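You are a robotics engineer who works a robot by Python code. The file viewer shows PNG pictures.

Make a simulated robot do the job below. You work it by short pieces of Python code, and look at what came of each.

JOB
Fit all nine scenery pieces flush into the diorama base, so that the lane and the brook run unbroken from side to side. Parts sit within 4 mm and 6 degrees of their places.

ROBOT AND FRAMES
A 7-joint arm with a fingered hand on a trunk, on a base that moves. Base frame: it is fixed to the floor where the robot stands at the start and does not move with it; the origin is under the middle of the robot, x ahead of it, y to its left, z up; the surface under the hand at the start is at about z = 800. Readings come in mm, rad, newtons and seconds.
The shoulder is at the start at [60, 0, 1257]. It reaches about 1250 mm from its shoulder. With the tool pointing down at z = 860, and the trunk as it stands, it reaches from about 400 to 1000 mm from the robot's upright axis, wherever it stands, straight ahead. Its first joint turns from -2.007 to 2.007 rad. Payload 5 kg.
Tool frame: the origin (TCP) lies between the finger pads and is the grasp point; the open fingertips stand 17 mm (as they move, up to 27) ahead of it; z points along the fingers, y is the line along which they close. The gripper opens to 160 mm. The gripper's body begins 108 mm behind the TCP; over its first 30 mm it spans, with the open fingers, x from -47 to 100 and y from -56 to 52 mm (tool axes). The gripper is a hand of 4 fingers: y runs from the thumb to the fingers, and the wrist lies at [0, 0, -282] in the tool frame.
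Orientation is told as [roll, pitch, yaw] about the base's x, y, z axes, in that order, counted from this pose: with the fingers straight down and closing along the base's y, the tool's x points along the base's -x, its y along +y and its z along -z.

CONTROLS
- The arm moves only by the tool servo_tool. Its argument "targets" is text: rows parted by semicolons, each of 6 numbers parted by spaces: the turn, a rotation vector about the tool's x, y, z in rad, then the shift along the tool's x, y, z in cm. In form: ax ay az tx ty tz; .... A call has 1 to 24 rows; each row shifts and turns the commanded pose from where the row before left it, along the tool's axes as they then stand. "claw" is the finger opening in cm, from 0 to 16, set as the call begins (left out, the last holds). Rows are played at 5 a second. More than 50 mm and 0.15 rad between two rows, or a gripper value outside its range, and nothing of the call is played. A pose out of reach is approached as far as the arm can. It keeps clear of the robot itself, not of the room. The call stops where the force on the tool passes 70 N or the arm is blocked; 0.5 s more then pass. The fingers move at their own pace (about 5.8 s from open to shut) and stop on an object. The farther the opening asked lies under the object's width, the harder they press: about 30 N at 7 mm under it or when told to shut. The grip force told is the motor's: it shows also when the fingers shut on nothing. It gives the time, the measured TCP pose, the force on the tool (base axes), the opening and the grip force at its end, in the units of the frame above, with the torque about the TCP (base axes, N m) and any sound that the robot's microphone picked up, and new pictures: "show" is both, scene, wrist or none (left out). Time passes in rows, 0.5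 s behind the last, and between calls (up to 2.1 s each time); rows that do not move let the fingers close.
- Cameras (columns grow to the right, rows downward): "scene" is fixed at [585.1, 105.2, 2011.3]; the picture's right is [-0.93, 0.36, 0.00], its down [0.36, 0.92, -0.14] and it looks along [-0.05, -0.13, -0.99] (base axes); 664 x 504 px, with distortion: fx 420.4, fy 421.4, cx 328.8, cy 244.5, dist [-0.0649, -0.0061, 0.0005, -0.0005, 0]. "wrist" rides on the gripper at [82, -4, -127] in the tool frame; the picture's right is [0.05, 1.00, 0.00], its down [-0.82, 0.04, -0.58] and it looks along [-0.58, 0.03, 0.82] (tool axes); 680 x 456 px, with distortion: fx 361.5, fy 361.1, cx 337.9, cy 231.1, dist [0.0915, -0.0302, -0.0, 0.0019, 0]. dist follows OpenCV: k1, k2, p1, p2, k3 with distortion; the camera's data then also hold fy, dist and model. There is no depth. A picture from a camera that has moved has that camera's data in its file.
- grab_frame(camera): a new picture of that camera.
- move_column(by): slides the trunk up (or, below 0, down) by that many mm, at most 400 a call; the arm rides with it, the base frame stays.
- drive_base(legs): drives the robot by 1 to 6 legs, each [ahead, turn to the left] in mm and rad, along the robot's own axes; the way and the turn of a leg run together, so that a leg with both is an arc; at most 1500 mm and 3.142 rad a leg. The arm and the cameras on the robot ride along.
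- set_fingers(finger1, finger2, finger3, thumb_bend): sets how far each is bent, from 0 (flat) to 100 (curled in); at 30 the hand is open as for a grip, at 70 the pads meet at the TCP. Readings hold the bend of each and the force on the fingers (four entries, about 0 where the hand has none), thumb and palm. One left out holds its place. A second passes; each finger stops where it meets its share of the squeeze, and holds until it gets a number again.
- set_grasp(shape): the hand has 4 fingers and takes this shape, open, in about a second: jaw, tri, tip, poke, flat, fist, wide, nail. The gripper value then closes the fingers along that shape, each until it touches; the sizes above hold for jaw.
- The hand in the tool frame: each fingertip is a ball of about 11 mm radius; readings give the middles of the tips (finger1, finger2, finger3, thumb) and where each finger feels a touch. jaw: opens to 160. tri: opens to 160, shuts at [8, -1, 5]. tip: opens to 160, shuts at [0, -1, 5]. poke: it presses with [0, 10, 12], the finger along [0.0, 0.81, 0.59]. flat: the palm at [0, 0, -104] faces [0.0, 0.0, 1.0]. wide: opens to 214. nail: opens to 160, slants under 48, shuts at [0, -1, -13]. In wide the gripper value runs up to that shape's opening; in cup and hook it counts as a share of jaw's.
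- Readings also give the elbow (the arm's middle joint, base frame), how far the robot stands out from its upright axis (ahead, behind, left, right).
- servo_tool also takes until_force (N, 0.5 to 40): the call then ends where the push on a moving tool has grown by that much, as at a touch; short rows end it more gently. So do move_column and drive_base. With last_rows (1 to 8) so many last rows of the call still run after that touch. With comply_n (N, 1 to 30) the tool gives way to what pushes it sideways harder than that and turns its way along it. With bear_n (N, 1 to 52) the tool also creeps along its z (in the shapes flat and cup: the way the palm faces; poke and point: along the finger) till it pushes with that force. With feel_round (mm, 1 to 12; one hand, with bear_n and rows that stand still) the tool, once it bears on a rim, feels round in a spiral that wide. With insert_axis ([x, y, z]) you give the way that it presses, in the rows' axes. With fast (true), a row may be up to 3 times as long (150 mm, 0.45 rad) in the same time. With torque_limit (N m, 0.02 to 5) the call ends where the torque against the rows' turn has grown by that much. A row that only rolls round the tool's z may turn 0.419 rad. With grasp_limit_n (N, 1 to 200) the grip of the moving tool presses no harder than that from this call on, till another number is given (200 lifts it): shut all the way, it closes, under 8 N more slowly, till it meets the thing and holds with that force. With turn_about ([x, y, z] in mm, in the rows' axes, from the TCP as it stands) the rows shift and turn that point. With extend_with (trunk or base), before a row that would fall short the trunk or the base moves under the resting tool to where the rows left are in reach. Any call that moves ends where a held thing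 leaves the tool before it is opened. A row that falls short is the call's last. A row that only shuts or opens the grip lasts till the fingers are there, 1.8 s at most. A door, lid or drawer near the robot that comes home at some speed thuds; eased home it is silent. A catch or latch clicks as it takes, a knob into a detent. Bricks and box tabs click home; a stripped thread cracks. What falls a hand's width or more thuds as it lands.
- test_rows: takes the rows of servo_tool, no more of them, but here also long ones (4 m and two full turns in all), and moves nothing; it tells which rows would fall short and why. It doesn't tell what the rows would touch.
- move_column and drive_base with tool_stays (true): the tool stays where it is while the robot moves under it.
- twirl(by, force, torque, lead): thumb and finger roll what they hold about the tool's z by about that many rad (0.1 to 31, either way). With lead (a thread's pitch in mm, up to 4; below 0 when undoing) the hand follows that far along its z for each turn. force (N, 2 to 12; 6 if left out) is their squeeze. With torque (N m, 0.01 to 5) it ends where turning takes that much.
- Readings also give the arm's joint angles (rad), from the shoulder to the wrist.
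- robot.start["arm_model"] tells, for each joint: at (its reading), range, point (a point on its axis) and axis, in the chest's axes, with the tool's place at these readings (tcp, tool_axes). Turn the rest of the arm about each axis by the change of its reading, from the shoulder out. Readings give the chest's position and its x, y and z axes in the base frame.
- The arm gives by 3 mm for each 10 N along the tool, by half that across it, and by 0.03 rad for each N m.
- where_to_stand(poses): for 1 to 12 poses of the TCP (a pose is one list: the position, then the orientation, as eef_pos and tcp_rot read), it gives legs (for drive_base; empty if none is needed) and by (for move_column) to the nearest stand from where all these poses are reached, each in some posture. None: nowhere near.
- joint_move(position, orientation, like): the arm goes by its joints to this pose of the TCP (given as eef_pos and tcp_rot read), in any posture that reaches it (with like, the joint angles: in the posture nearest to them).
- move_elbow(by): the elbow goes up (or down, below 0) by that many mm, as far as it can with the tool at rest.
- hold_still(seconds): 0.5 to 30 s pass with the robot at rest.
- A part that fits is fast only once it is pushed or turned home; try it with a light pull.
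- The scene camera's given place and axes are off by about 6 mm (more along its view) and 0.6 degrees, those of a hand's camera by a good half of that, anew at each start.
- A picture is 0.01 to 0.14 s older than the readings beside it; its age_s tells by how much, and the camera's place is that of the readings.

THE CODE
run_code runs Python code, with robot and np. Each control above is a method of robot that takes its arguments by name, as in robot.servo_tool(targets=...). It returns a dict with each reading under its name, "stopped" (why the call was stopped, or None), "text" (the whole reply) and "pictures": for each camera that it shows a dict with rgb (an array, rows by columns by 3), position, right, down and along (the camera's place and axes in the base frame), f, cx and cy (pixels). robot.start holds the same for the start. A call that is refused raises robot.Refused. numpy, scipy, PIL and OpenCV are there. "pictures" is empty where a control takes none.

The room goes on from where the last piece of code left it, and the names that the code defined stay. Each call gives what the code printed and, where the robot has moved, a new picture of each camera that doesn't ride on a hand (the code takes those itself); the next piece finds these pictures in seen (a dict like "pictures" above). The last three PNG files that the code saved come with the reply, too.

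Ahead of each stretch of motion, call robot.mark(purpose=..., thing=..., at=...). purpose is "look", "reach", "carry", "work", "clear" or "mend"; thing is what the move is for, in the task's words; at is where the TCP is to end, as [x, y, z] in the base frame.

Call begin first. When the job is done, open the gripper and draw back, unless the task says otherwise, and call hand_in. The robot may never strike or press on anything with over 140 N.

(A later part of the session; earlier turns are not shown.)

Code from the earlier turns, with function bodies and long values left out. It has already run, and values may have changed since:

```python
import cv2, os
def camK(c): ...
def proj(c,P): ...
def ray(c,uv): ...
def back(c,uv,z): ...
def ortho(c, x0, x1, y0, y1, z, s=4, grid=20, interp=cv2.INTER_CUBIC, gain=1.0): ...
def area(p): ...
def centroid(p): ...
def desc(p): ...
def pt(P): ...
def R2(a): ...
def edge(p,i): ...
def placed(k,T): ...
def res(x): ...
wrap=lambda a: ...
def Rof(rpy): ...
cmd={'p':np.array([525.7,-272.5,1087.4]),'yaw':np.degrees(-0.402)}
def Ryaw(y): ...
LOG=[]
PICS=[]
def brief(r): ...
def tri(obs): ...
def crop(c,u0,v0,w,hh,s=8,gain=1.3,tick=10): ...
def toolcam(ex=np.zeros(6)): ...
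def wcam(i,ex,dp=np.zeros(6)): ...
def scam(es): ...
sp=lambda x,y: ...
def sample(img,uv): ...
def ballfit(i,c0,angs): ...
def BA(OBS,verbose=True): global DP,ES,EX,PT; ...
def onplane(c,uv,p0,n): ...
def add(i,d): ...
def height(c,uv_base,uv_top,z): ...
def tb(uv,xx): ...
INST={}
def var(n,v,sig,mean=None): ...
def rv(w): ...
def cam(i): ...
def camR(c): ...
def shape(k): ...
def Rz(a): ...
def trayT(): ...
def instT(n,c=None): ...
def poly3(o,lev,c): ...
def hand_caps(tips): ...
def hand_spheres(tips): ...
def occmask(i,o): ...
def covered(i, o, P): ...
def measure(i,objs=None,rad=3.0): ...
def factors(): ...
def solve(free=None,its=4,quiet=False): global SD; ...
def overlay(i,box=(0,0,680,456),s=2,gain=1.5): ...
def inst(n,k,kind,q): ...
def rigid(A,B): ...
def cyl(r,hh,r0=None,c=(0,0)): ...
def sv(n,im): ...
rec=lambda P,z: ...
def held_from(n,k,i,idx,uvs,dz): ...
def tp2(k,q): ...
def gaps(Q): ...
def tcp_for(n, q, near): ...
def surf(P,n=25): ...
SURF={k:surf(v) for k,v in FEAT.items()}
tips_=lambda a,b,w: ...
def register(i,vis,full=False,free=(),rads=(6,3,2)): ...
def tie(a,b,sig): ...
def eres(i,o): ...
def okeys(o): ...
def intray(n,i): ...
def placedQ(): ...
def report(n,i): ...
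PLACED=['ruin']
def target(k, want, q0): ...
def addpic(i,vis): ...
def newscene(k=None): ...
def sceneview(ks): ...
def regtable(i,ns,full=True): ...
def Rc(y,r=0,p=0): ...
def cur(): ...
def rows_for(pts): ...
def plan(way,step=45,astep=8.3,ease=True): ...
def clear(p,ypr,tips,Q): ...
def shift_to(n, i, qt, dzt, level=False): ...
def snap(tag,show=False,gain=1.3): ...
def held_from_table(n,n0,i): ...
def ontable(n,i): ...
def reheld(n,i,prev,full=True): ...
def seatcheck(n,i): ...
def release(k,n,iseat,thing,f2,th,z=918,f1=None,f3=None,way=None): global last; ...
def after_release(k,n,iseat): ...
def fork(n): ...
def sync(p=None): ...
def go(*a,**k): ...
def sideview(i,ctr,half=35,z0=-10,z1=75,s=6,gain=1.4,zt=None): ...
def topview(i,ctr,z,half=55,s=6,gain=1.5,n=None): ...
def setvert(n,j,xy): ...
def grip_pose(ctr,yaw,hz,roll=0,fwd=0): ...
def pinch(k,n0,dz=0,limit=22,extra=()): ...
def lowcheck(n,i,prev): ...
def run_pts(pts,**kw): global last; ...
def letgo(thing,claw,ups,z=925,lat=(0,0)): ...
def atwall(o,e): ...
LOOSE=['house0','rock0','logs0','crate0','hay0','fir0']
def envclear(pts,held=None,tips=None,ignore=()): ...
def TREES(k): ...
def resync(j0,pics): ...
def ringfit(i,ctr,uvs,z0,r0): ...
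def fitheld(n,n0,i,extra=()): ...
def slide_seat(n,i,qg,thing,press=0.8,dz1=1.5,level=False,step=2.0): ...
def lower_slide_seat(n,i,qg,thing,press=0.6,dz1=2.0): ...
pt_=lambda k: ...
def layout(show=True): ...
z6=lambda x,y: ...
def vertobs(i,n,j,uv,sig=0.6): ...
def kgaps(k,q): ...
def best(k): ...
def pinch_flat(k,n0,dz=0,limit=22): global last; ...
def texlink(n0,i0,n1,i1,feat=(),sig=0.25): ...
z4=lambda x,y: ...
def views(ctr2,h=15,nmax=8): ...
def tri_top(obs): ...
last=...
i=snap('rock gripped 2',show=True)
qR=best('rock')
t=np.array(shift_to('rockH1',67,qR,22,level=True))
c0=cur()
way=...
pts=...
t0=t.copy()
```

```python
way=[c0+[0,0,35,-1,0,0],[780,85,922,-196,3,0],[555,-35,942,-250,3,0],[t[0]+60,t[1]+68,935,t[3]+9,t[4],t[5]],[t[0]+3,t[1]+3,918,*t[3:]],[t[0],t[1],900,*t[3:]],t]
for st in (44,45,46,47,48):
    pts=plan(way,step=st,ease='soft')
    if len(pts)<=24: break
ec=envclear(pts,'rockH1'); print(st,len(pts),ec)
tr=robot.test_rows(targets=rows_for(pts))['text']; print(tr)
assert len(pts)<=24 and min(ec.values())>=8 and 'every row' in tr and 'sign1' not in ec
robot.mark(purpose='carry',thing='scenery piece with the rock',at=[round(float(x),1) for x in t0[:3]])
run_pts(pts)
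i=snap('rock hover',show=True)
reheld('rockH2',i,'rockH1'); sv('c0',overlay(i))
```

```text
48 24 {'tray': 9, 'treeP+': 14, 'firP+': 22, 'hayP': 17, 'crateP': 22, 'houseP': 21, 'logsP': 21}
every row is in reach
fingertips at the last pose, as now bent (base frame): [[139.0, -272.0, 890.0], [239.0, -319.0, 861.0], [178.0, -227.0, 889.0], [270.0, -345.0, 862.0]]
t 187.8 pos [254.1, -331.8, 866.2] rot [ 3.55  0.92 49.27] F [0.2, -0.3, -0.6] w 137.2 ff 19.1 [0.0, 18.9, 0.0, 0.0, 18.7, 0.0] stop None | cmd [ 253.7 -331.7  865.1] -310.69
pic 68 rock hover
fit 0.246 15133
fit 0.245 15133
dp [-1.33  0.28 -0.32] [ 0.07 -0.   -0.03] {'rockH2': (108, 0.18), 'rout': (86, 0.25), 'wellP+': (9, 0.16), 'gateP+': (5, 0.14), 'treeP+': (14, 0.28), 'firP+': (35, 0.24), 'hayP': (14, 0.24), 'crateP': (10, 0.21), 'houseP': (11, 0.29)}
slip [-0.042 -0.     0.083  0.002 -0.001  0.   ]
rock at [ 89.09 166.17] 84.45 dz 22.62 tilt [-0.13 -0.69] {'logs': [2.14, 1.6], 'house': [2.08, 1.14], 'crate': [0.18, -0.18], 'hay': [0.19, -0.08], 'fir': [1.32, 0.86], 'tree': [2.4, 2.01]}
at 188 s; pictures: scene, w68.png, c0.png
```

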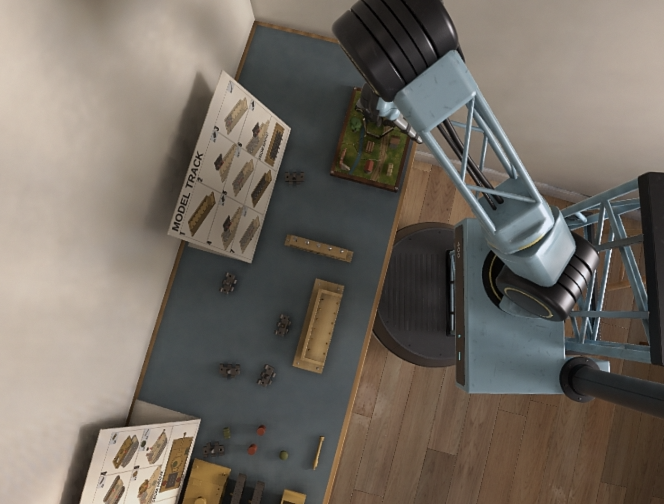

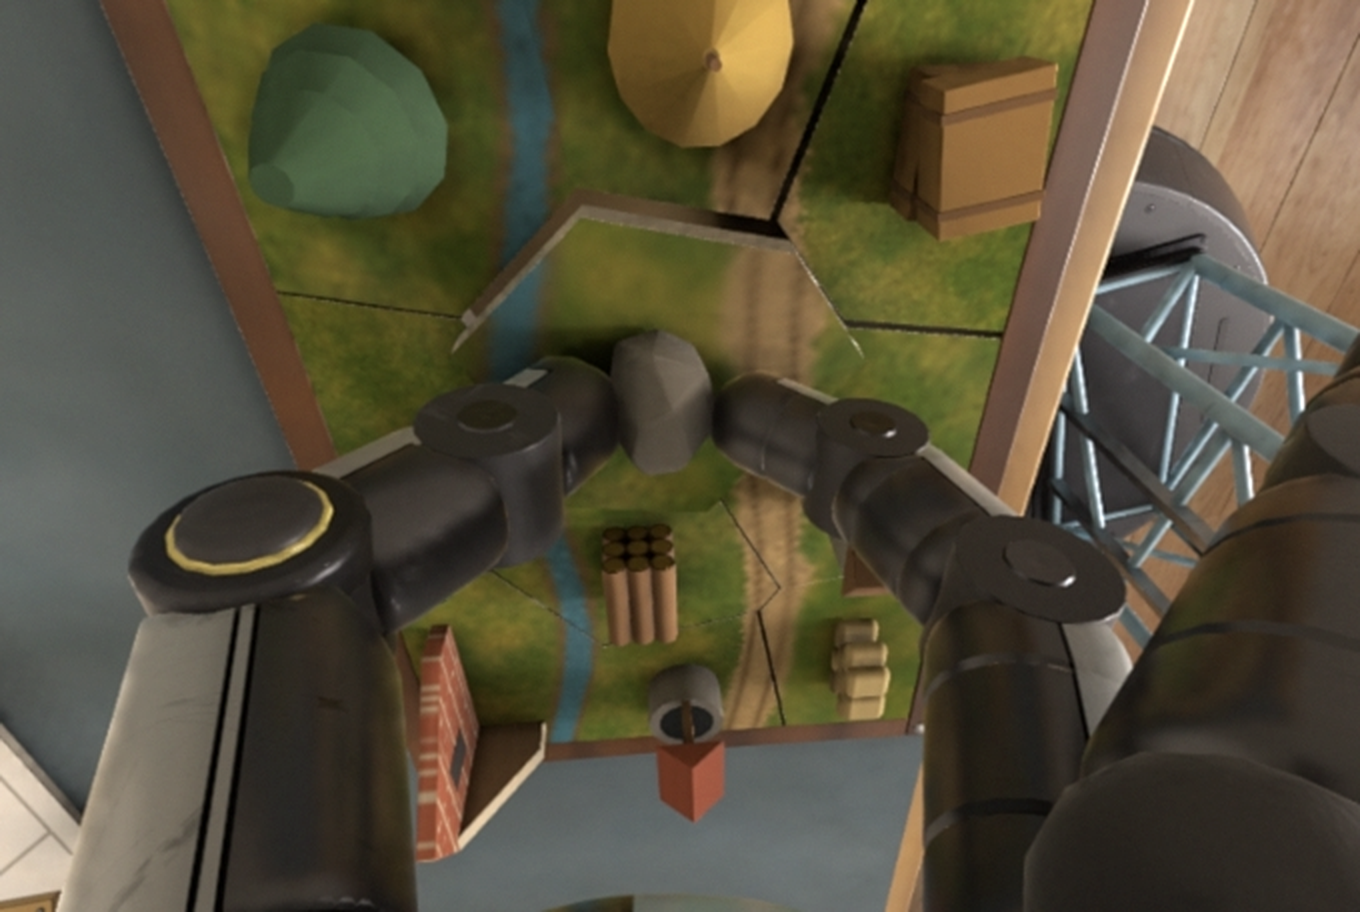

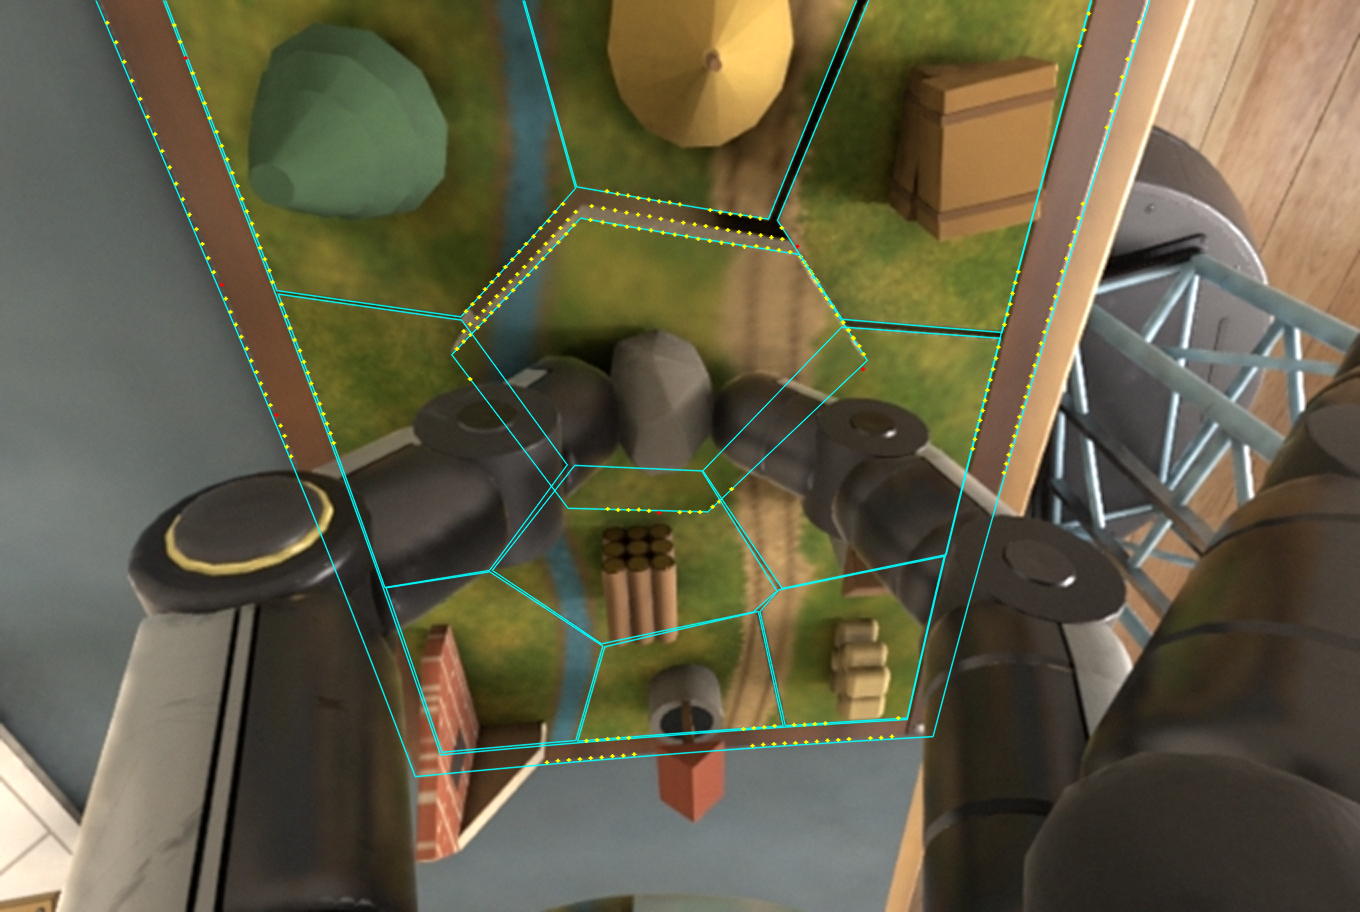

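```python
qR=best('rock')
t=shift_to('rockH2',68,qR+[0,0.2,0],10.6,level=True); print(np.round(t,2))
robot.mark(purpose='carry',thing='scenery piece with the rock',at=[round(float(t[0]),1),round(float(t[1]),1),round(float(t[2])-10.6,1)])
go([t],step=4,until_force=4)
i=snap('rock low',show=True)
lowcheck('rockH3',i,'rockH2'); print(last.get('touch'))
```

```text
rock best [ 88.35 165.37] -275.4 {'logs': [1.29, 0.65], 'house': [2.05, 1.26], 'crate': [1.19, 0.9], 'hay': [1.08, 0.93], 'fir': [1.38, 1.03], 'tree': [1.32, 1.06]}
[ 254.52 -331.77  853.11 -310.54    3.26   -0.1 ]
t 189.3 pos [252.3, -331.4, 853.9] rot [ 3.32  0.11 49.16] F [-0.1, 0.9, -0.6] w 137.2 ff 18.5 [0.1, 18.8, 0.0, 0.1, 18.9, 0.0] stop None | cmd [ 254.5 -331.8  853.1] -310.54
pic 69 rock low
fit 0.245 15337
fit 0.245 15337
dp [ 0.66  0.2  -0.26] [0.03 0.   0.  ] {'rockH3': (52, 0.29), 'rout': (77, 0.13), 'wellP+': (10, 0.3), 'gateP+': (4, 0.28), 'treeP+': (13, 0.09), 'firP+': (21, 0.44), 'crateP': (10, 0.2), 'houseP': (11, 0.11)}
slip [-0.208 -0.042 -0.055 -0.001  0.    -0.009]
rock at [ 89.05 165.71] 84.31 dz 10.25 tilt [0.17 0.62] {'logs': [1.66, 1.21], 'house': [1.89, 0.79], 'crate': [0.53, 0.1], 'hay': [0.69, 0.27], 'fir': [1.6, 1.12], 'tree': [2.24, 1.73]}
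[None, [-0.2, 12.2, 6.4], None, [-0.6, -13.2, 4.8]]
at 189 s; pictures: scene, w69.png, c0.png
```

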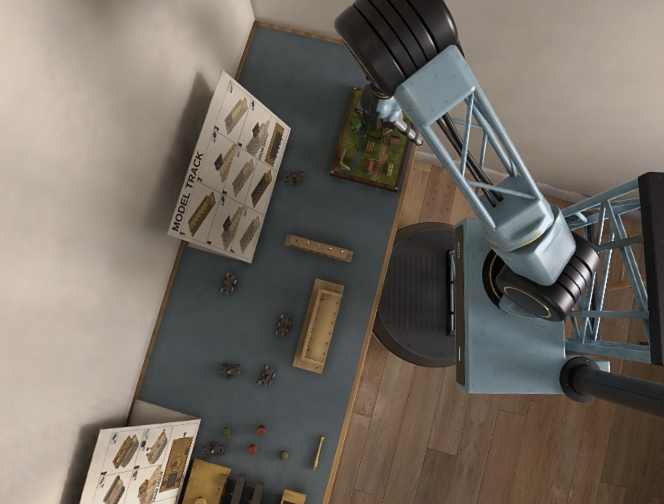

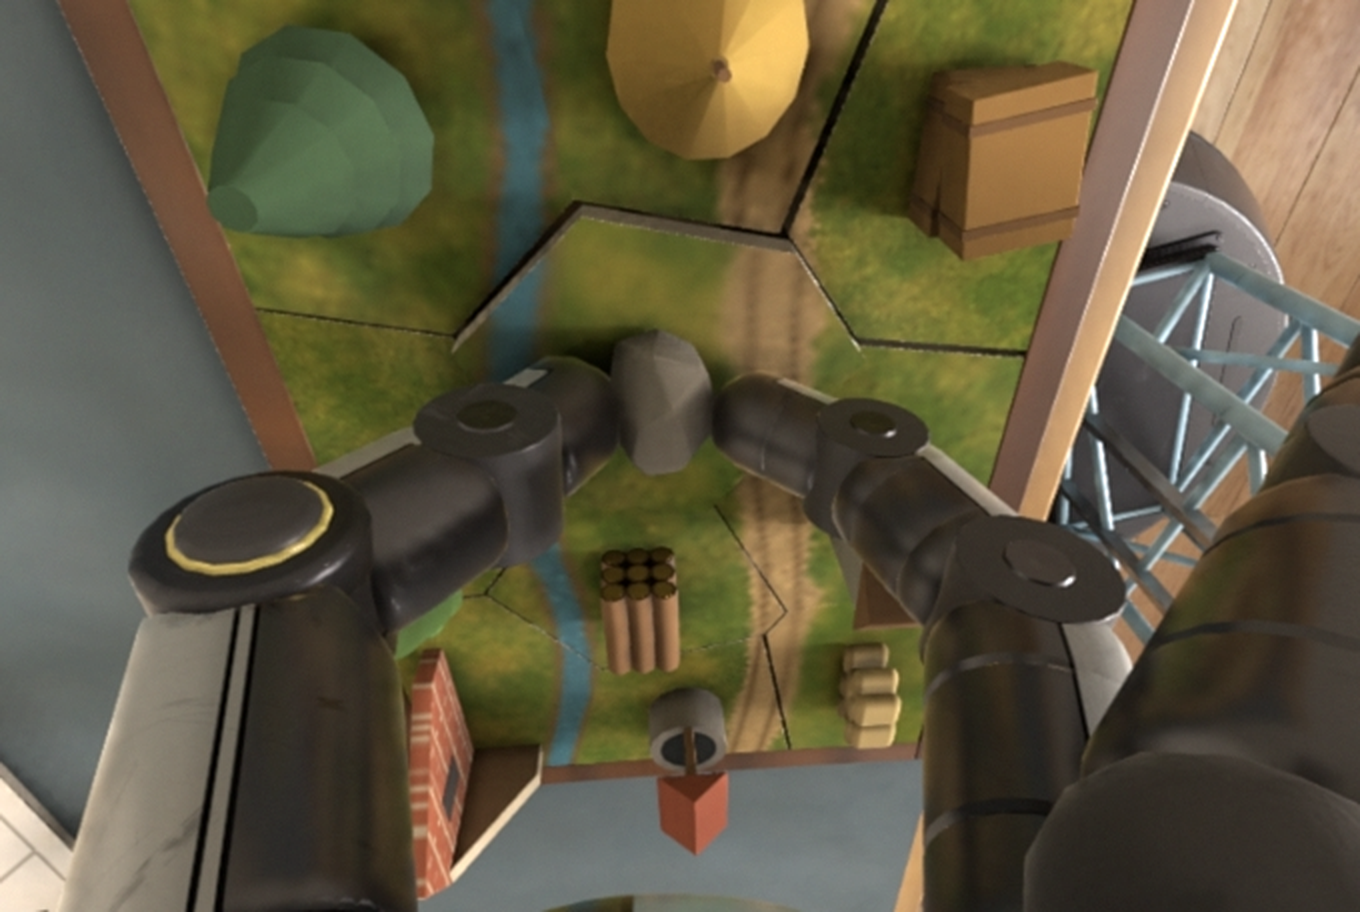

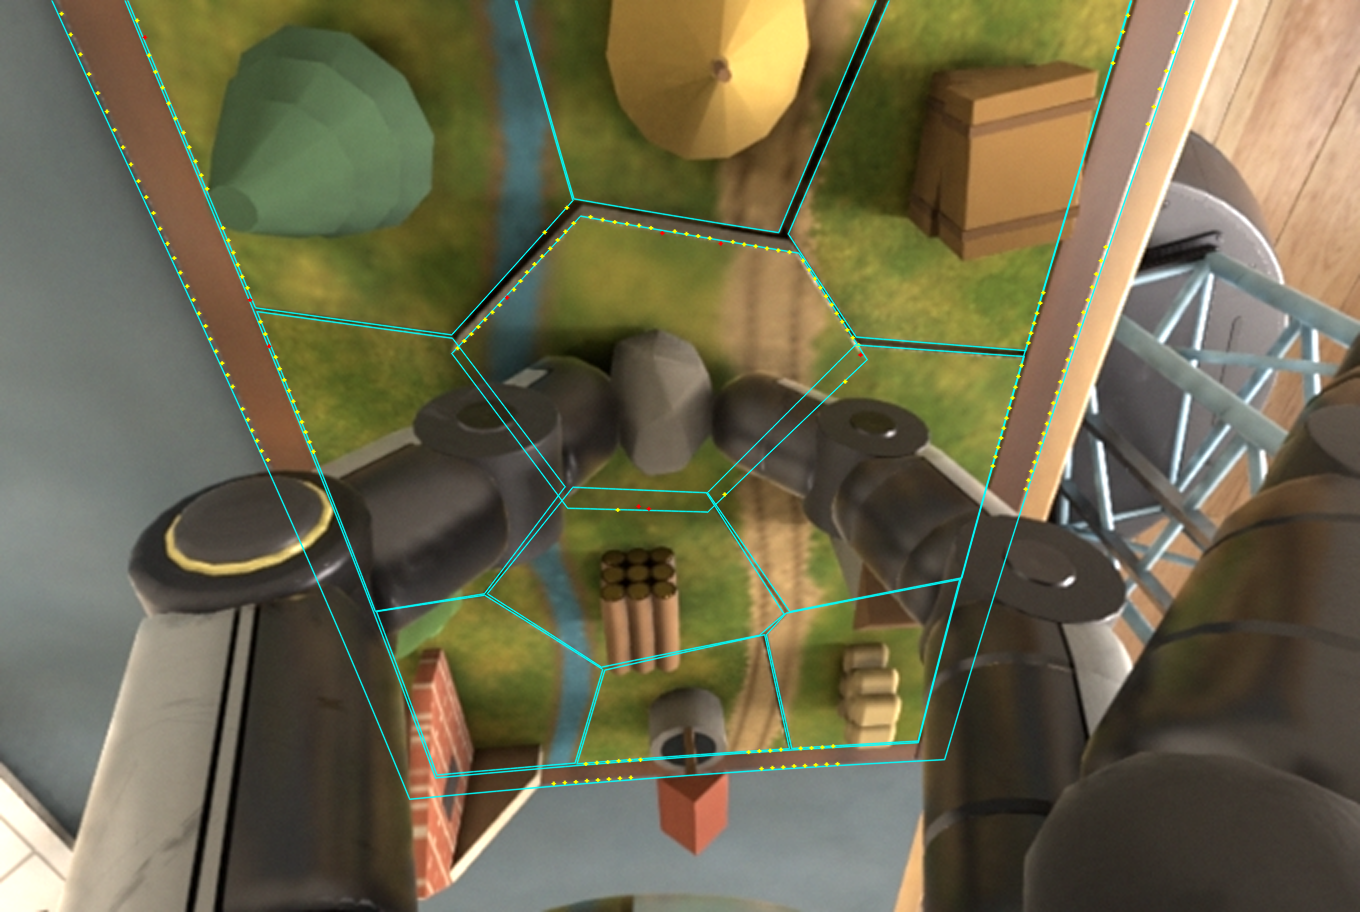

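```python
qg=np.array([88.2,165.3,qR[2]+0.002])
t1=np.array(shift_to('rockH3',69,qg,9.9)); t2=np.array(shift_to('rockH3',69,qg,-0.7))
print(t1.round(2),t2.round(2))
robot.mark(purpose='work',thing='scenery piece with the rock',at=[round(float(x),1) for x in t2[:3]])
pts=[t1]+[t1+(t2-t1)*f for f in (0.06,0.16,0.32,0.52,0.72,0.88,1,1)]
r=run_pts(np.array(pts),until_force=4)
R,_=trayT(); print('force in tray axes',(np.array(last.get('mean force',last['force']))@R).round(1),(np.array(last['ft_torque'])@R).round(2),last.get('touch'))
j=snap('rock seated',show=True); seatcheck('rockH3',j)
```

```text
[ 255.44 -331.94  852.76 -310.13    3.26   -0.1 ] [ 255.44 -331.94  842.16 -310.13    3.26   -0.1 ]
t 191.7 pos [256.1, -332.9, 843.8] rot [ 3.27  0.06 49.73] F [0.3, -0.6, 0.1] w 137.3 ff 19.6 [0.1, 19.2, 0.0, 0.0, 19.6, 0.0] stop stopped in row 9: the force on the tool changed by as much as was asked; the commanded pose now lies on the row's line, as far along as the tool got | cmd [ 255.4 -331.9  842.2] -310.13
clock: 191.7
eef_pos: [256.1, -332.9, 843.8]
tcp_rot: [0.057, 0.001, 0.868]
force: [0.3, -0.6, 0.1]
ft_torque: [-0.03, 0.03, 0.02]
grip_width: 137.3
finger_force: 19.6
shape: fingers
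bend: [0.0, 66.0, 0.0, 65.0]
finger forces: [0.1, 19.2, 0.0, 0.0, 19.6, 0.0]
fingertips: [[29.1, 126.0, -16.1], [-0.2, 19.4, 6.2], [-30.1, 126.1, -15.9], [0.2, -21.7, 2.4]]
touch: [-, [-0.3, 12.1, 5.5], -, [0.0, -12.9, 4.9]]
joint angles: [0.637, 0.901, -0.469, 2.091, 0.93, 0.412, 1.595]
elbow: [388.4, -174.5, 1537.2]
joints allow a turn about the tool's z of: [1.571, -6.283]
trunk travel left (down, up): [-613.0, 377.0]
robot x, y, heading: [142.7, 216.5, -0.399]
stands out: [469.0, 310.0, 350.0, 570.0]
chest position: [140.4, 218.2, 1258.1]
chest axes: [[0.9203, -0.3913, 0.0], [0.3913, 0.9203, 0.0001], [0.0, -0.0001, 1.0]]
stopped in row 9: the force on the tool changed by as much as was asked; the commanded pose now lies on the row's line, as far along as the tool got
force in tray axes [-0.6  0.3  0.1] [ 0.04 -0.01  0.02] [None, [-0.3, 12.1, 5.5], None, [0.0, -12.9, 4.9]]
pic 70 rock seated
dp [-1.56  0.97 -0.67] [ 0.02  0.04 -0.  ] {'rout': (75, 0.16), 'wellP+': (10, 0.54), 'gateP+': (4, 0.54), 'treeP+': (12, 0.26), 'firP+': (18, 0.4), 'crateP': (10, 0.07), 'houseP': (10, 0.09)}
rock at [ 87.32 165.35] 84.87 dz -0.26 tilt [0.2  0.65] {'logs': [1.24, 0.41], 'house': [2.72, 2.19], 'crate': [1.91, 1.8], 'hay': [1.2, 1.22], 'fir': [0.55, 0.51], 'tree': [0.24, 0.22]}
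at 192 s; pictures: scene, w70.png
```

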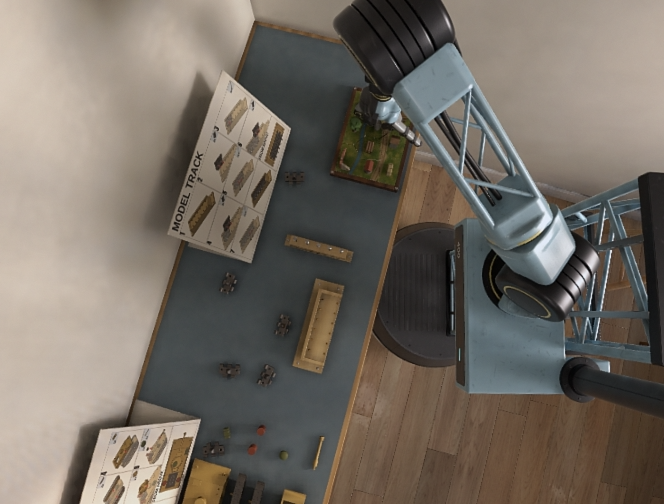

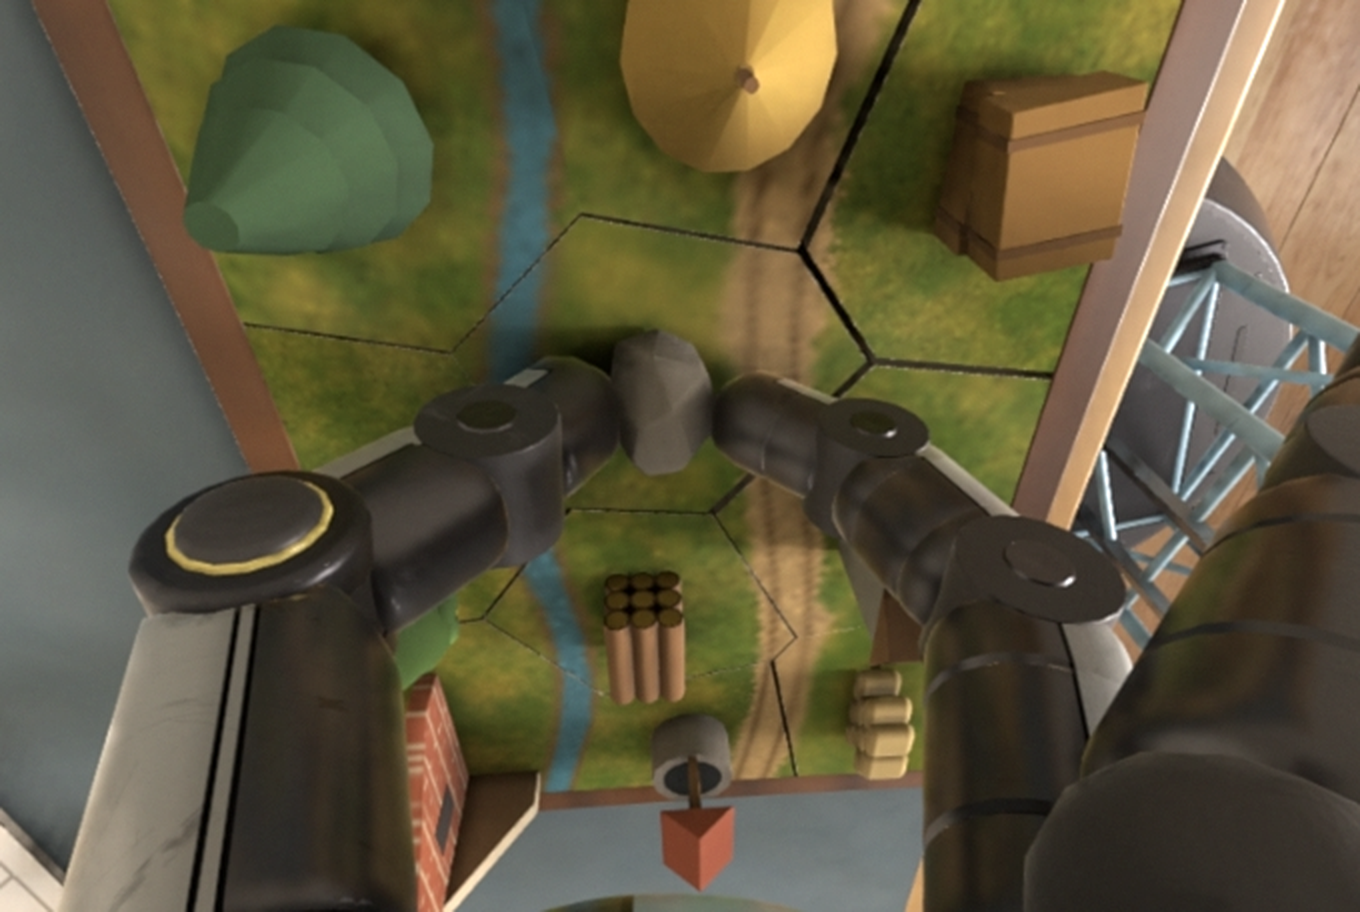

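```python
cmd['p']=np.array([255.44,-331.94,842.8]); cmd['yaw'],cmd['roll'],cmd['pitch']=-310.13,3.26,-0.1
J0=len(LOG)
c=cam(70); print(c['pt'])
for w in (2.15,2.8,3.0,3.2,3.4):
    tp=[[30,124.9,-16.3],[0,w*5+10.6,6.1],[-30.6,124.6,-14.8],[0,-w*5-11.3,4]]
    for up in (0,2,4):
        S=hand_spheres(tp); C=S[:,:3]@c['Rt'].T+c['pt']+[0,0,up]
        o={}
        for m in ('treeP+','houseP','firP+'):
            R_,T_=instT(m); d=TREES(INST[m][0]).query((C-T_)@R_)[0]-S[:,3]; o[m]=(round(d.min(),1),S[d.argmin()].round(0).tolist())
        print(w,up,o)
layout()
```

```text
[ 254.53631977 -331.92626299  843.12632126]
2.15 0 {'treeP+': (np.float64(6.1), [0.0, -48.0, -40.0, 14.0]), 'houseP': (np.float64(16.6), [0.0, 42.0, -17.0, 12.0]), 'firP+': (np.float64(31.5), [0.0, -56.0, -53.0, 19.0])}
2.15 2 {'treeP+': (np.float64(6.6), [0.0, -45.0, -35.0, 14.0]), 'houseP': (np.float64(16.8), [0.0, 42.0, -17.0, 12.0]), 'firP+': (np.float64(32.1), [0.0, -56.0, -53.0, 19.0])}
2.15 4 {'treeP+': (np.float64(7.1), [0.0, -45.0, -35.0, 14.0]), 'houseP': (np.float64(17.0), [0.0, 40.0, -12.0, 12.0]), 'firP+': (np.float64(32.7), [0.0, -56.0, -53.0, 19.0])}
2.8 0 {'treeP+': (np.float64(5.5), [0.0, -47.0, -36.0, 14.0]), 'houseP': (np.float64(16.1), [0.0, 45.0, -17.0, 12.0]), 'firP+': (np.float64(30.4), [0.0, -36.0, -18.0, 14.0])}
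2.8 2 {'treeP+': (np.float64(5.8), [0.0, -47.0, -36.0, 14.0]), 'houseP': (np.float64(16.3), [0.0, 43.0, -13.0, 12.0]), 'firP+': (np.float64(31.0), [0.0, -36.0, -18.0, 14.0])}
2.8 4 {'treeP+': (np.float64(6.3), [0.0, -47.0, -36.0, 14.0]), 'houseP': (np.float64(16.3), [0.0, 43.0, -13.0, 12.0]), 'firP+': (np.float64(31.6), [0.0, -36.0, -18.0, 14.0])}
3.0 0 {'treeP+': (np.float64(5.3), [0.0, -48.0, -36.0, 14.0]), 'houseP': (np.float64(16.0), [0.0, 45.0, -18.0, 12.0]), 'firP+': (np.float64(30.1), [0.0, -37.0, -18.0, 14.0])}
3.0 2 {'treeP+': (np.float64(5.6), [0.0, -48.0, -36.0, 14.0]), 'houseP': (np.float64(16.1), [0.0, 44.0, -13.0, 12.0]), 'firP+': (np.float64(30.7), [0.0, -37.0, -18.0, 14.0])}
3.0 4 {'treeP+': (np.float64(6.2), [0.0, -48.0, -36.0, 14.0]), 'houseP': (np.float64(16.2), [0.0, 44.0, -13.0, 12.0]), 'firP+': (np.float64(31.3), [0.0, -37.0, -18.0, 14.0])}
3.2 0 {'treeP+': (np.float64(5.1), [0.0, -49.0, -36.0, 14.0]), 'houseP': (np.float64(16.0), [0.0, 46.0, -18.0, 12.0]), 'firP+': (np.float64(29.7), [0.0, -38.0, -18.0, 14.0])}
3.2 2 {'treeP+': (np.float64(5.5), [0.0, -49.0, -36.0, 14.0]), 'houseP': (np.float64(16.0), [0.0, 45.0, -13.0, 12.0]), 'firP+': (np.float64(30.3), [0.0, -38.0, -18.0, 14.0])}
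3.2 4 {'treeP+': (np.float64(6.0), [0.0, -49.0, -36.0, 14.0]), 'houseP': (np.float64(16.0), [0.0, 45.0, -13.0, 12.0]), 'firP+': (np.float64(30.9), [0.0, -31.0, -4.0, 13.0])}
3.4 0 {'treeP+': (np.float64(4.9), [0.0, -49.0, -36.0, 14.0]), 'houseP': (np.float64(15.9), [0.0, 47.0, -18.0, 12.0]), 'firP+': (np.float64(29.4), [0.0, -38.0, -18.0, 14.0])}
3.4 2 {'treeP+': (np.float64(5.3), [0.0, -49.0, -36.0, 14.0]), 'houseP': (np.float64(15.9), [0.0, 46.0, -13.0, 12.0]), 'firP+': (np.float64(30.0), [0.0, -32.0, -4.0, 13.0])}
3.4 4 {'treeP+': (np.float64(5.7), [0.0, -47.0, -32.0, 14.0]), 'houseP': (np.float64(16.0), [0.0, 46.0, -13.0, 12.0]), 'firP+': (np.float64(30.5), [0.0, -32.0, -4.0, 13.0])}
gap [0.71 0.18] rms 0.2
tree [ 23.8 134.5] 129.2 (array([-0.1,  0. ]), np.float64(0.0))
house [145.9 121.4] -169.5 (array([ 0.8, -0.8]), np.float64(0.3))
well [93.3 27.4] -34.1 (array([ 0.1, -0.5]), np.float64(-0.1))
gate [153.1  40.9] 136.2 (array([ 0.3, -0.6]), np.float64(0.1))
hay [100.6 232.2] 5.4 (array([-0.8,  0.6]), np.float64(0.1))
rock [ 87.9 165.2] 84.9 
fir [ 33.3 220.3] 58.4 (array([-0.2,  0.3]), np.float64(0.0))
crate [154.7 210.6] 125.1 (array([0.8, 0.4]), np.float64(-0.1))
logs [80.5 90.1] -174.0 (array([ 0.3, -0.2]), np.float64(-1.3))
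at 192 s; pictures: none, as the robot has not moved
```

```python
letgo('scenery piece with the rock',3.5,[0.6,1.3,2.0,2.8,4],z=990)
print(last['fingertips'])
i=after_release('rock','rockH3',70)
sv('c1',cv2.resize(np.clip(PICS[i]['rgb']*1.2,0,255).astype(np.uint8) if 'rgb' in PICS[i] else cam(i)['rgb'],None,fx=2,fy=2,interpolation=cv2.INTER_CUBIC))
```

```text
t 195.6 pos [254.8, -332.0, 990.4] rot [ 3.15  0.06 49.73] F [1.1, -0.2, -0.1] w 36.3 ff 0.0 [0.0, 0.1, 0.0, 0.0, 0.1, 0.1] stop None | cmd [ 255.4 -331.9  990. ] -310.13
[[30.4, 125.3, -15.4], [-0.3, 28.4, 5.6], [-29.7, 126.1, -15.3], [0.4, -30.6, 3.8]]
pic 71 rock placed
fit 0.244 15611
fit 0.244 15611
dp [-0.36  0.16  0.33] [-0.    0.05  0.  ] {'rout': (79, 0.27), 'wellP+': (6, 0.26), 'gateP+': (6, 0.18), 'treeP+': (11, 0.05), 'firP+': (10, 0.17), 'crateP': (7, 0.21), 'houseP': (16, 0.08)}
rock at [ 87.32 165.35] 84.87 dz -0.0 tilt [0. 0.] {'logs': [1.25, 0.42], 'house': [2.73, 2.19], 'crate': [1.89, 1.78], 'hay': [1.17, 1.2], 'fir': [0.55, 0.5], 'tree': [0.26, 0.23]}
at 196 s; pictures: scene, c0.png, c1.png
```

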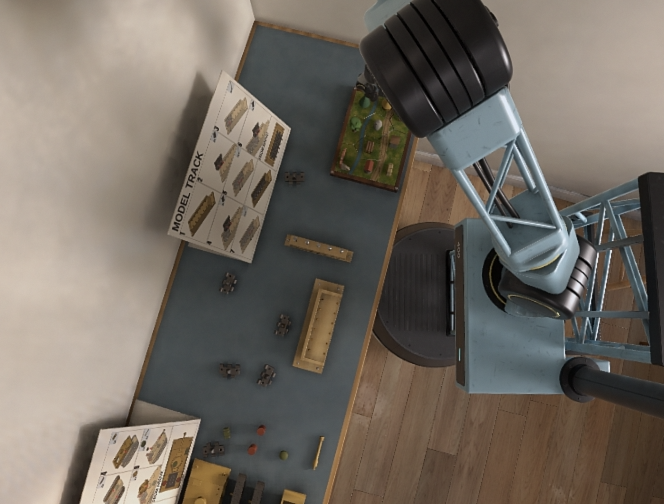

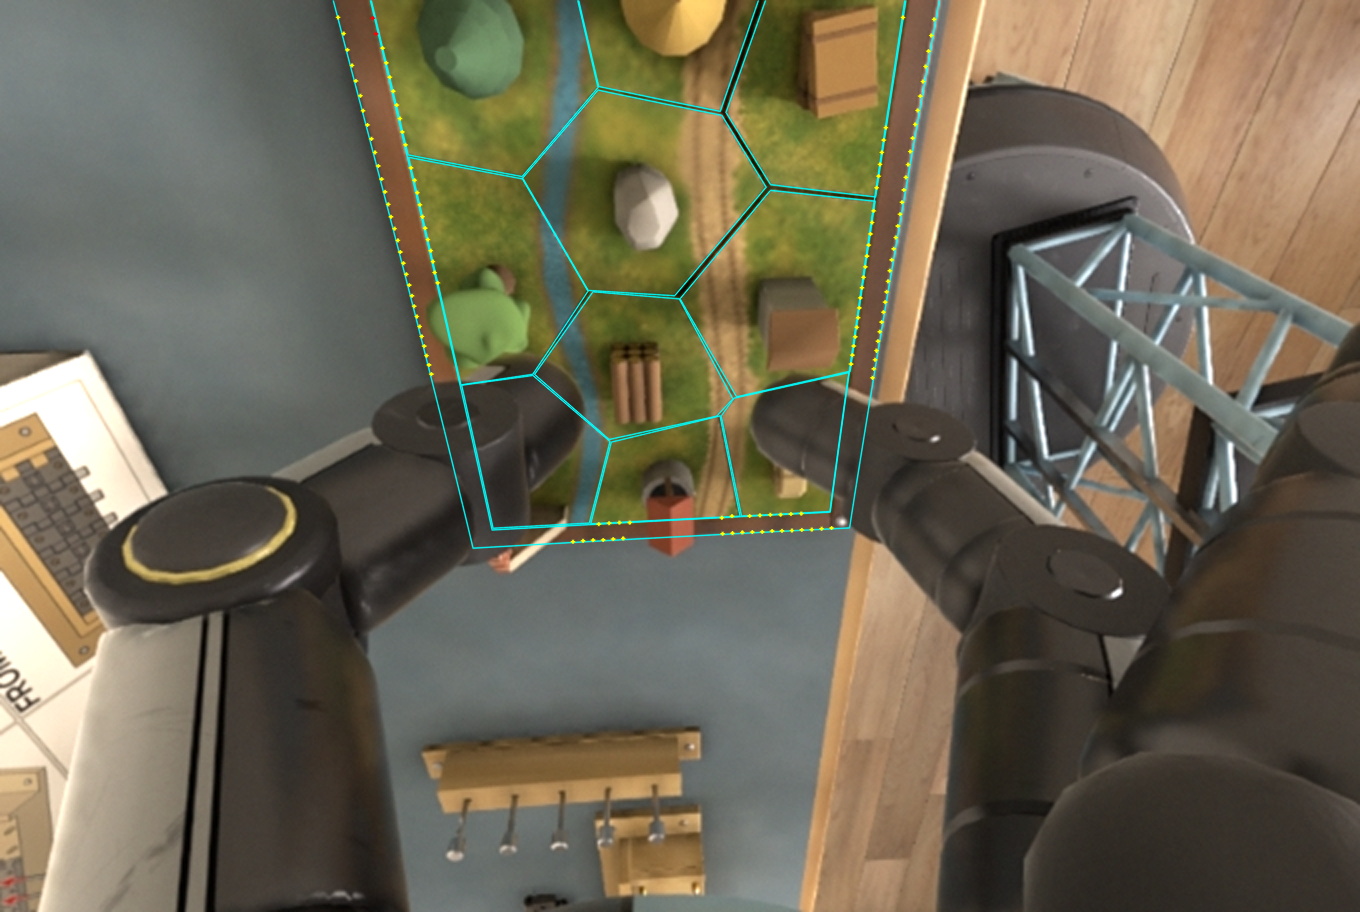

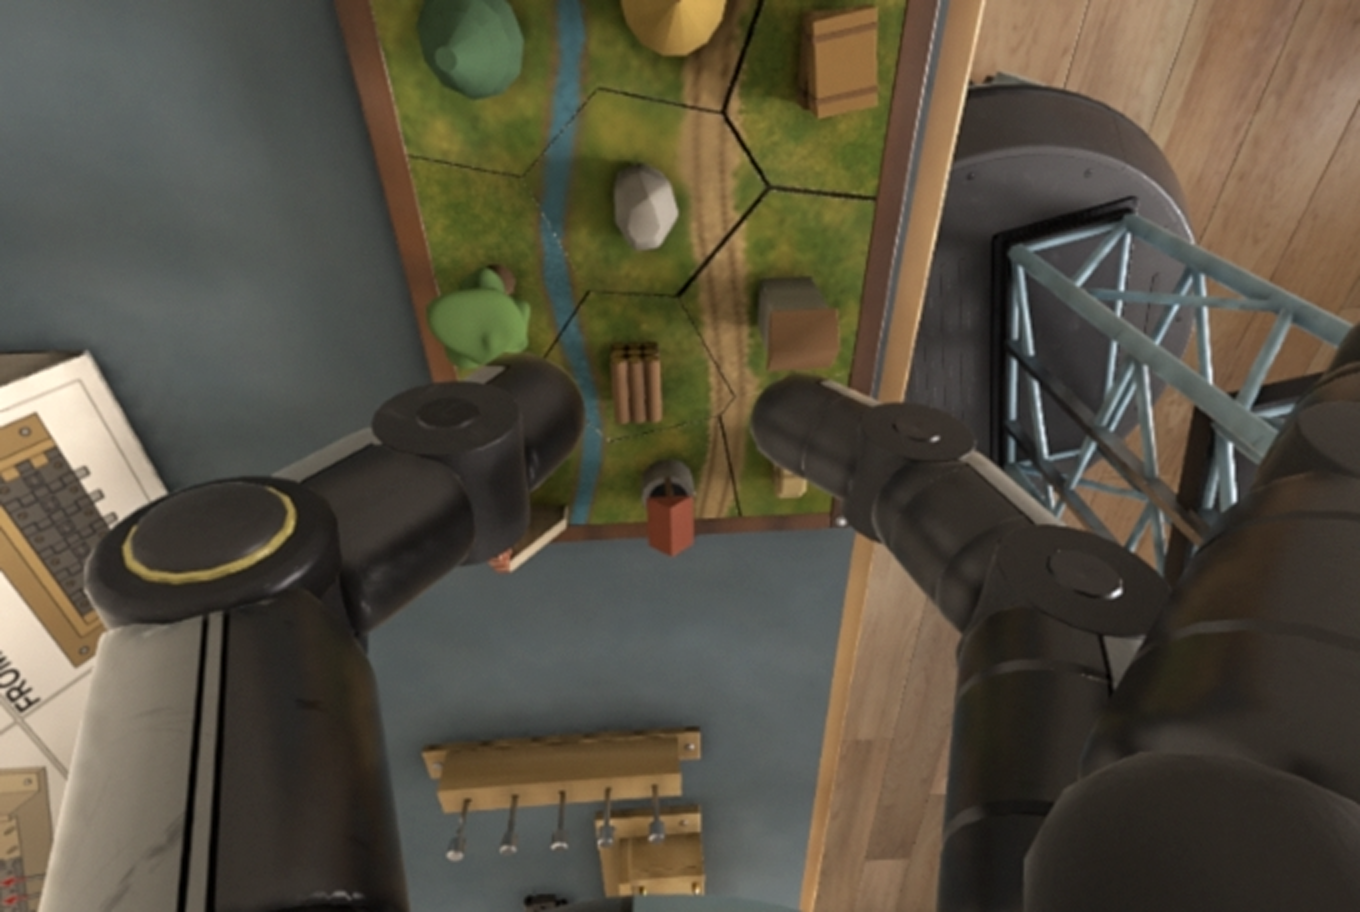

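```python
layout()
a=robot.start['pictures']['scene']['rgb']; b=robot.grab_frame(camera='scene')['pictures']['scene']['rgb']
f=lambda im:cv2.resize(np.clip(im[10:504,60:450]*1.4,0,255).astype(np.uint8),None,fx=2,fy=2,interpolation=cv2.INTER_CUBIC)
sv('c0',np.hstack([f(a),f(b)]))
def trayortho(i,s=4):
    R,T_=trayT(); X_,Y_=np.meshgrid(np.arange(-15,195,1/s),np.arange(275,-15,-1/s))
    c=cam(i); uv=proj(c,np.stack([X_,Y_,0*X_],-1)@R.T+T_).astype(np.float32)
    return np.clip(cv2.remap(c['rgb'],uv[...,0],uv[...,1],cv2.INTER_CUBIC)*1.3,0,255).astype(np.uint8)
ii=[i for i in range(len(PICS)) if PICS[i].get('tag') in ('crate placed','house placed')]; print(ii)
sv('c1',np.hstack([trayortho(i,3) for i in ii+[71]]))
c=cam(71); S=hand_spheres(last['fingertips']); C=S[:,:3]@c['Rt'].T+c['pt']
for m in PLACED:
    R_,T_=instT(m); print(m,round((TREES(INST[m][0]).query((C-T_)@R_)[0]-S[:,3]).min()),end='; ')
```

```text
gap [0.7  0.17] rms 0.21
tree [ 23.7 134.5] 129.2 (array([-0.1,  0. ]), np.float64(0.0))
house [145.8 121.4] -169.5 (array([ 0.8, -0.8]), np.float64(0.3))
well [93.3 27.4] -34.1 (array([ 0.1, -0.5]), np.float64(-0.1))
gate [153.1  40.9] 136.2 (array([ 0.3, -0.6]), np.float64(0.1))
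hay [100.6 232.2] 5.4 (array([-0.7,  0.6]), np.float64(0.1))
rock [ 87.9 165.2] 84.9 (array([-0.6,  0.1]), np.float64(-0.0))
fir [ 33.3 220.3] 58.4 (array([-0.2,  0.3]), np.float64(0.1))
crate [154.6 210.6] 125.1 (array([0.8, 0.4]), np.float64(-0.1))
logs [80.5 90.1] -174.0 (array([ 0.3, -0.2]), np.float64(-1.3))
[48, 55]
ruin 161; wellP+ 162; gateP+ 168; treeP+ 98; firP+ 105; hayP 127; crateP 131; houseP 113; logsP 141; rockP 124;
at 196 s; pictures: c0.png, c1.png
```

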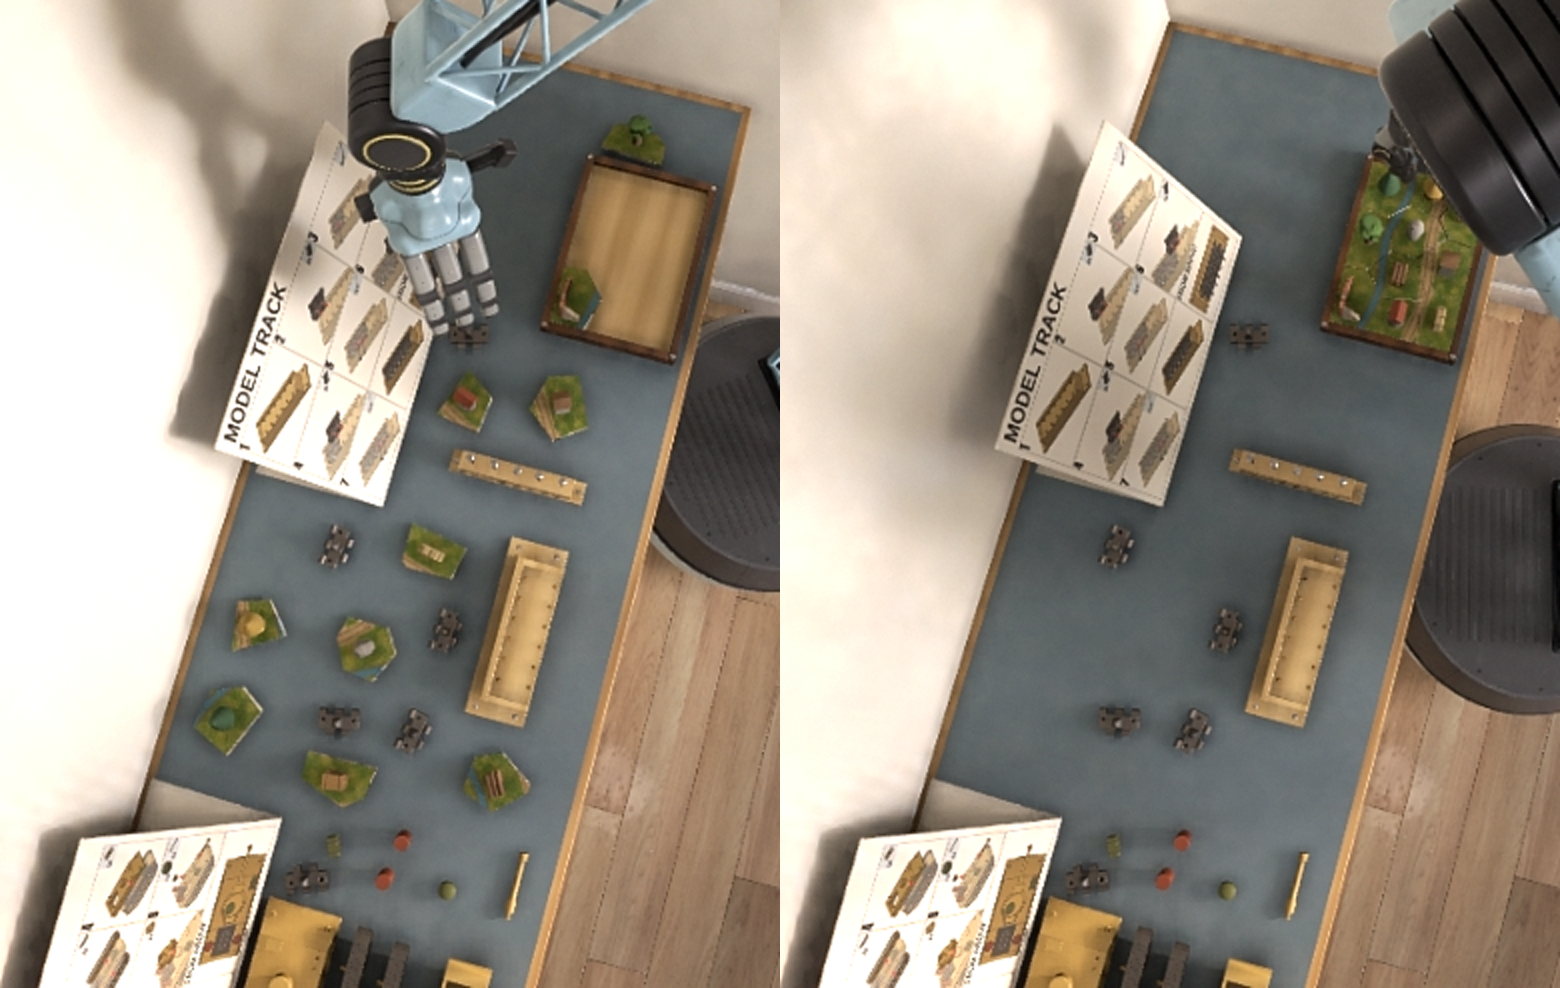

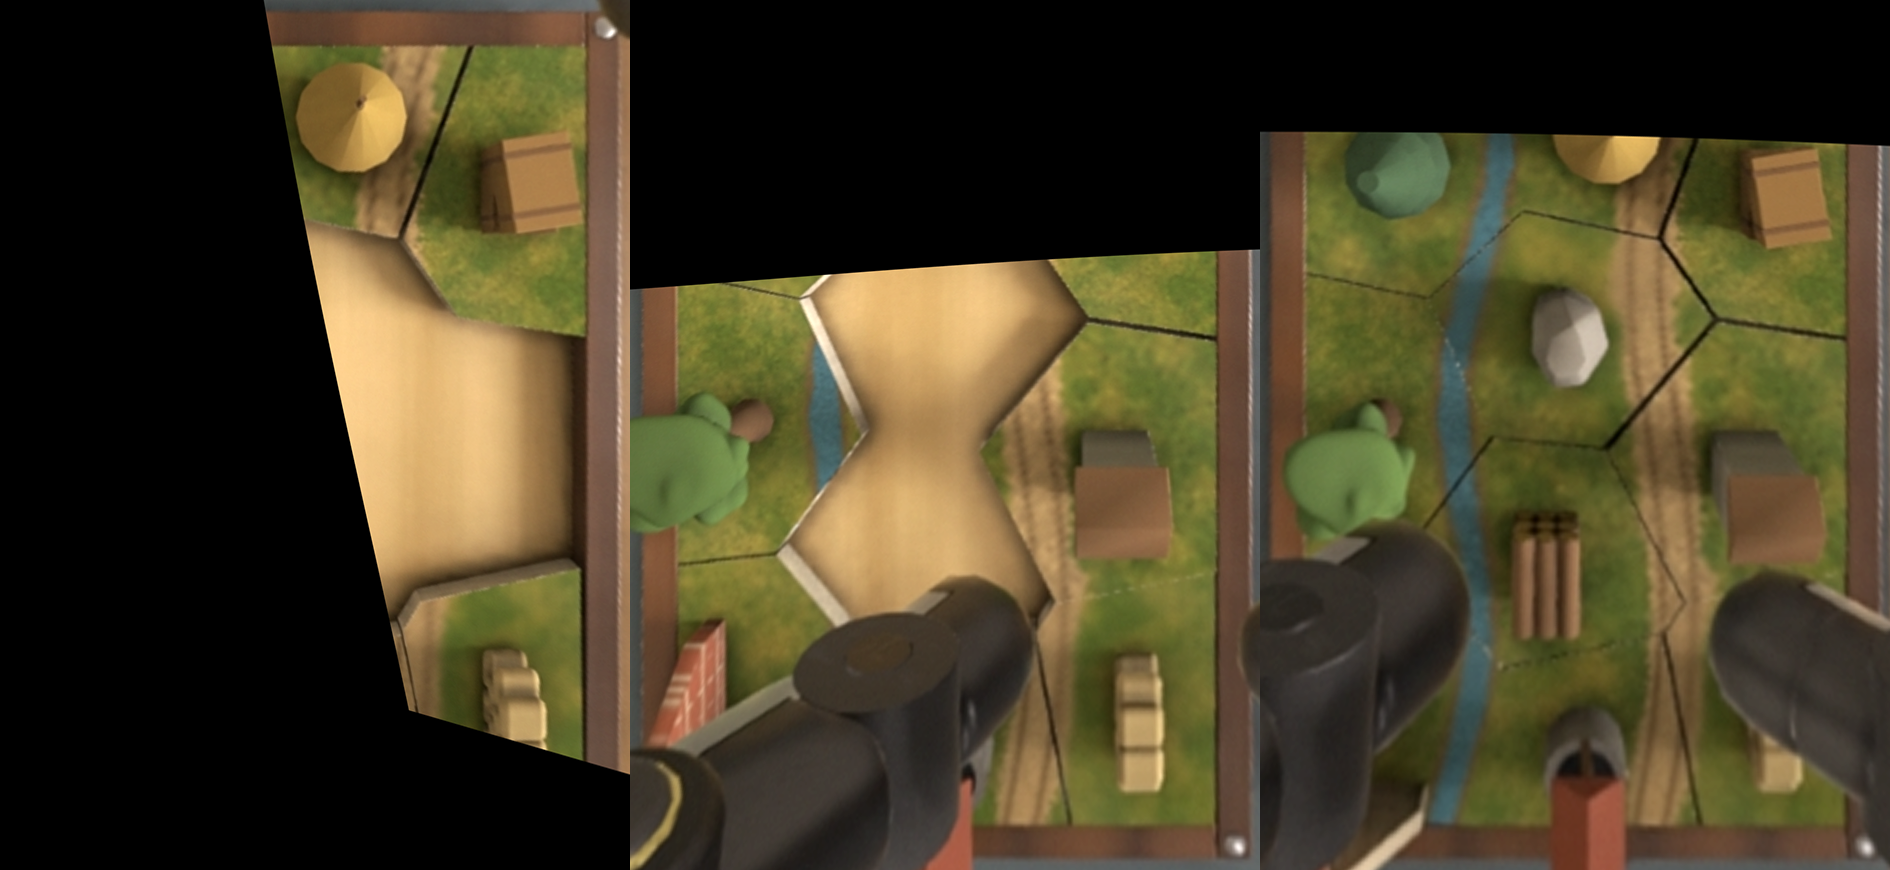

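Request:
hand_in()

```text
Handed in.
```

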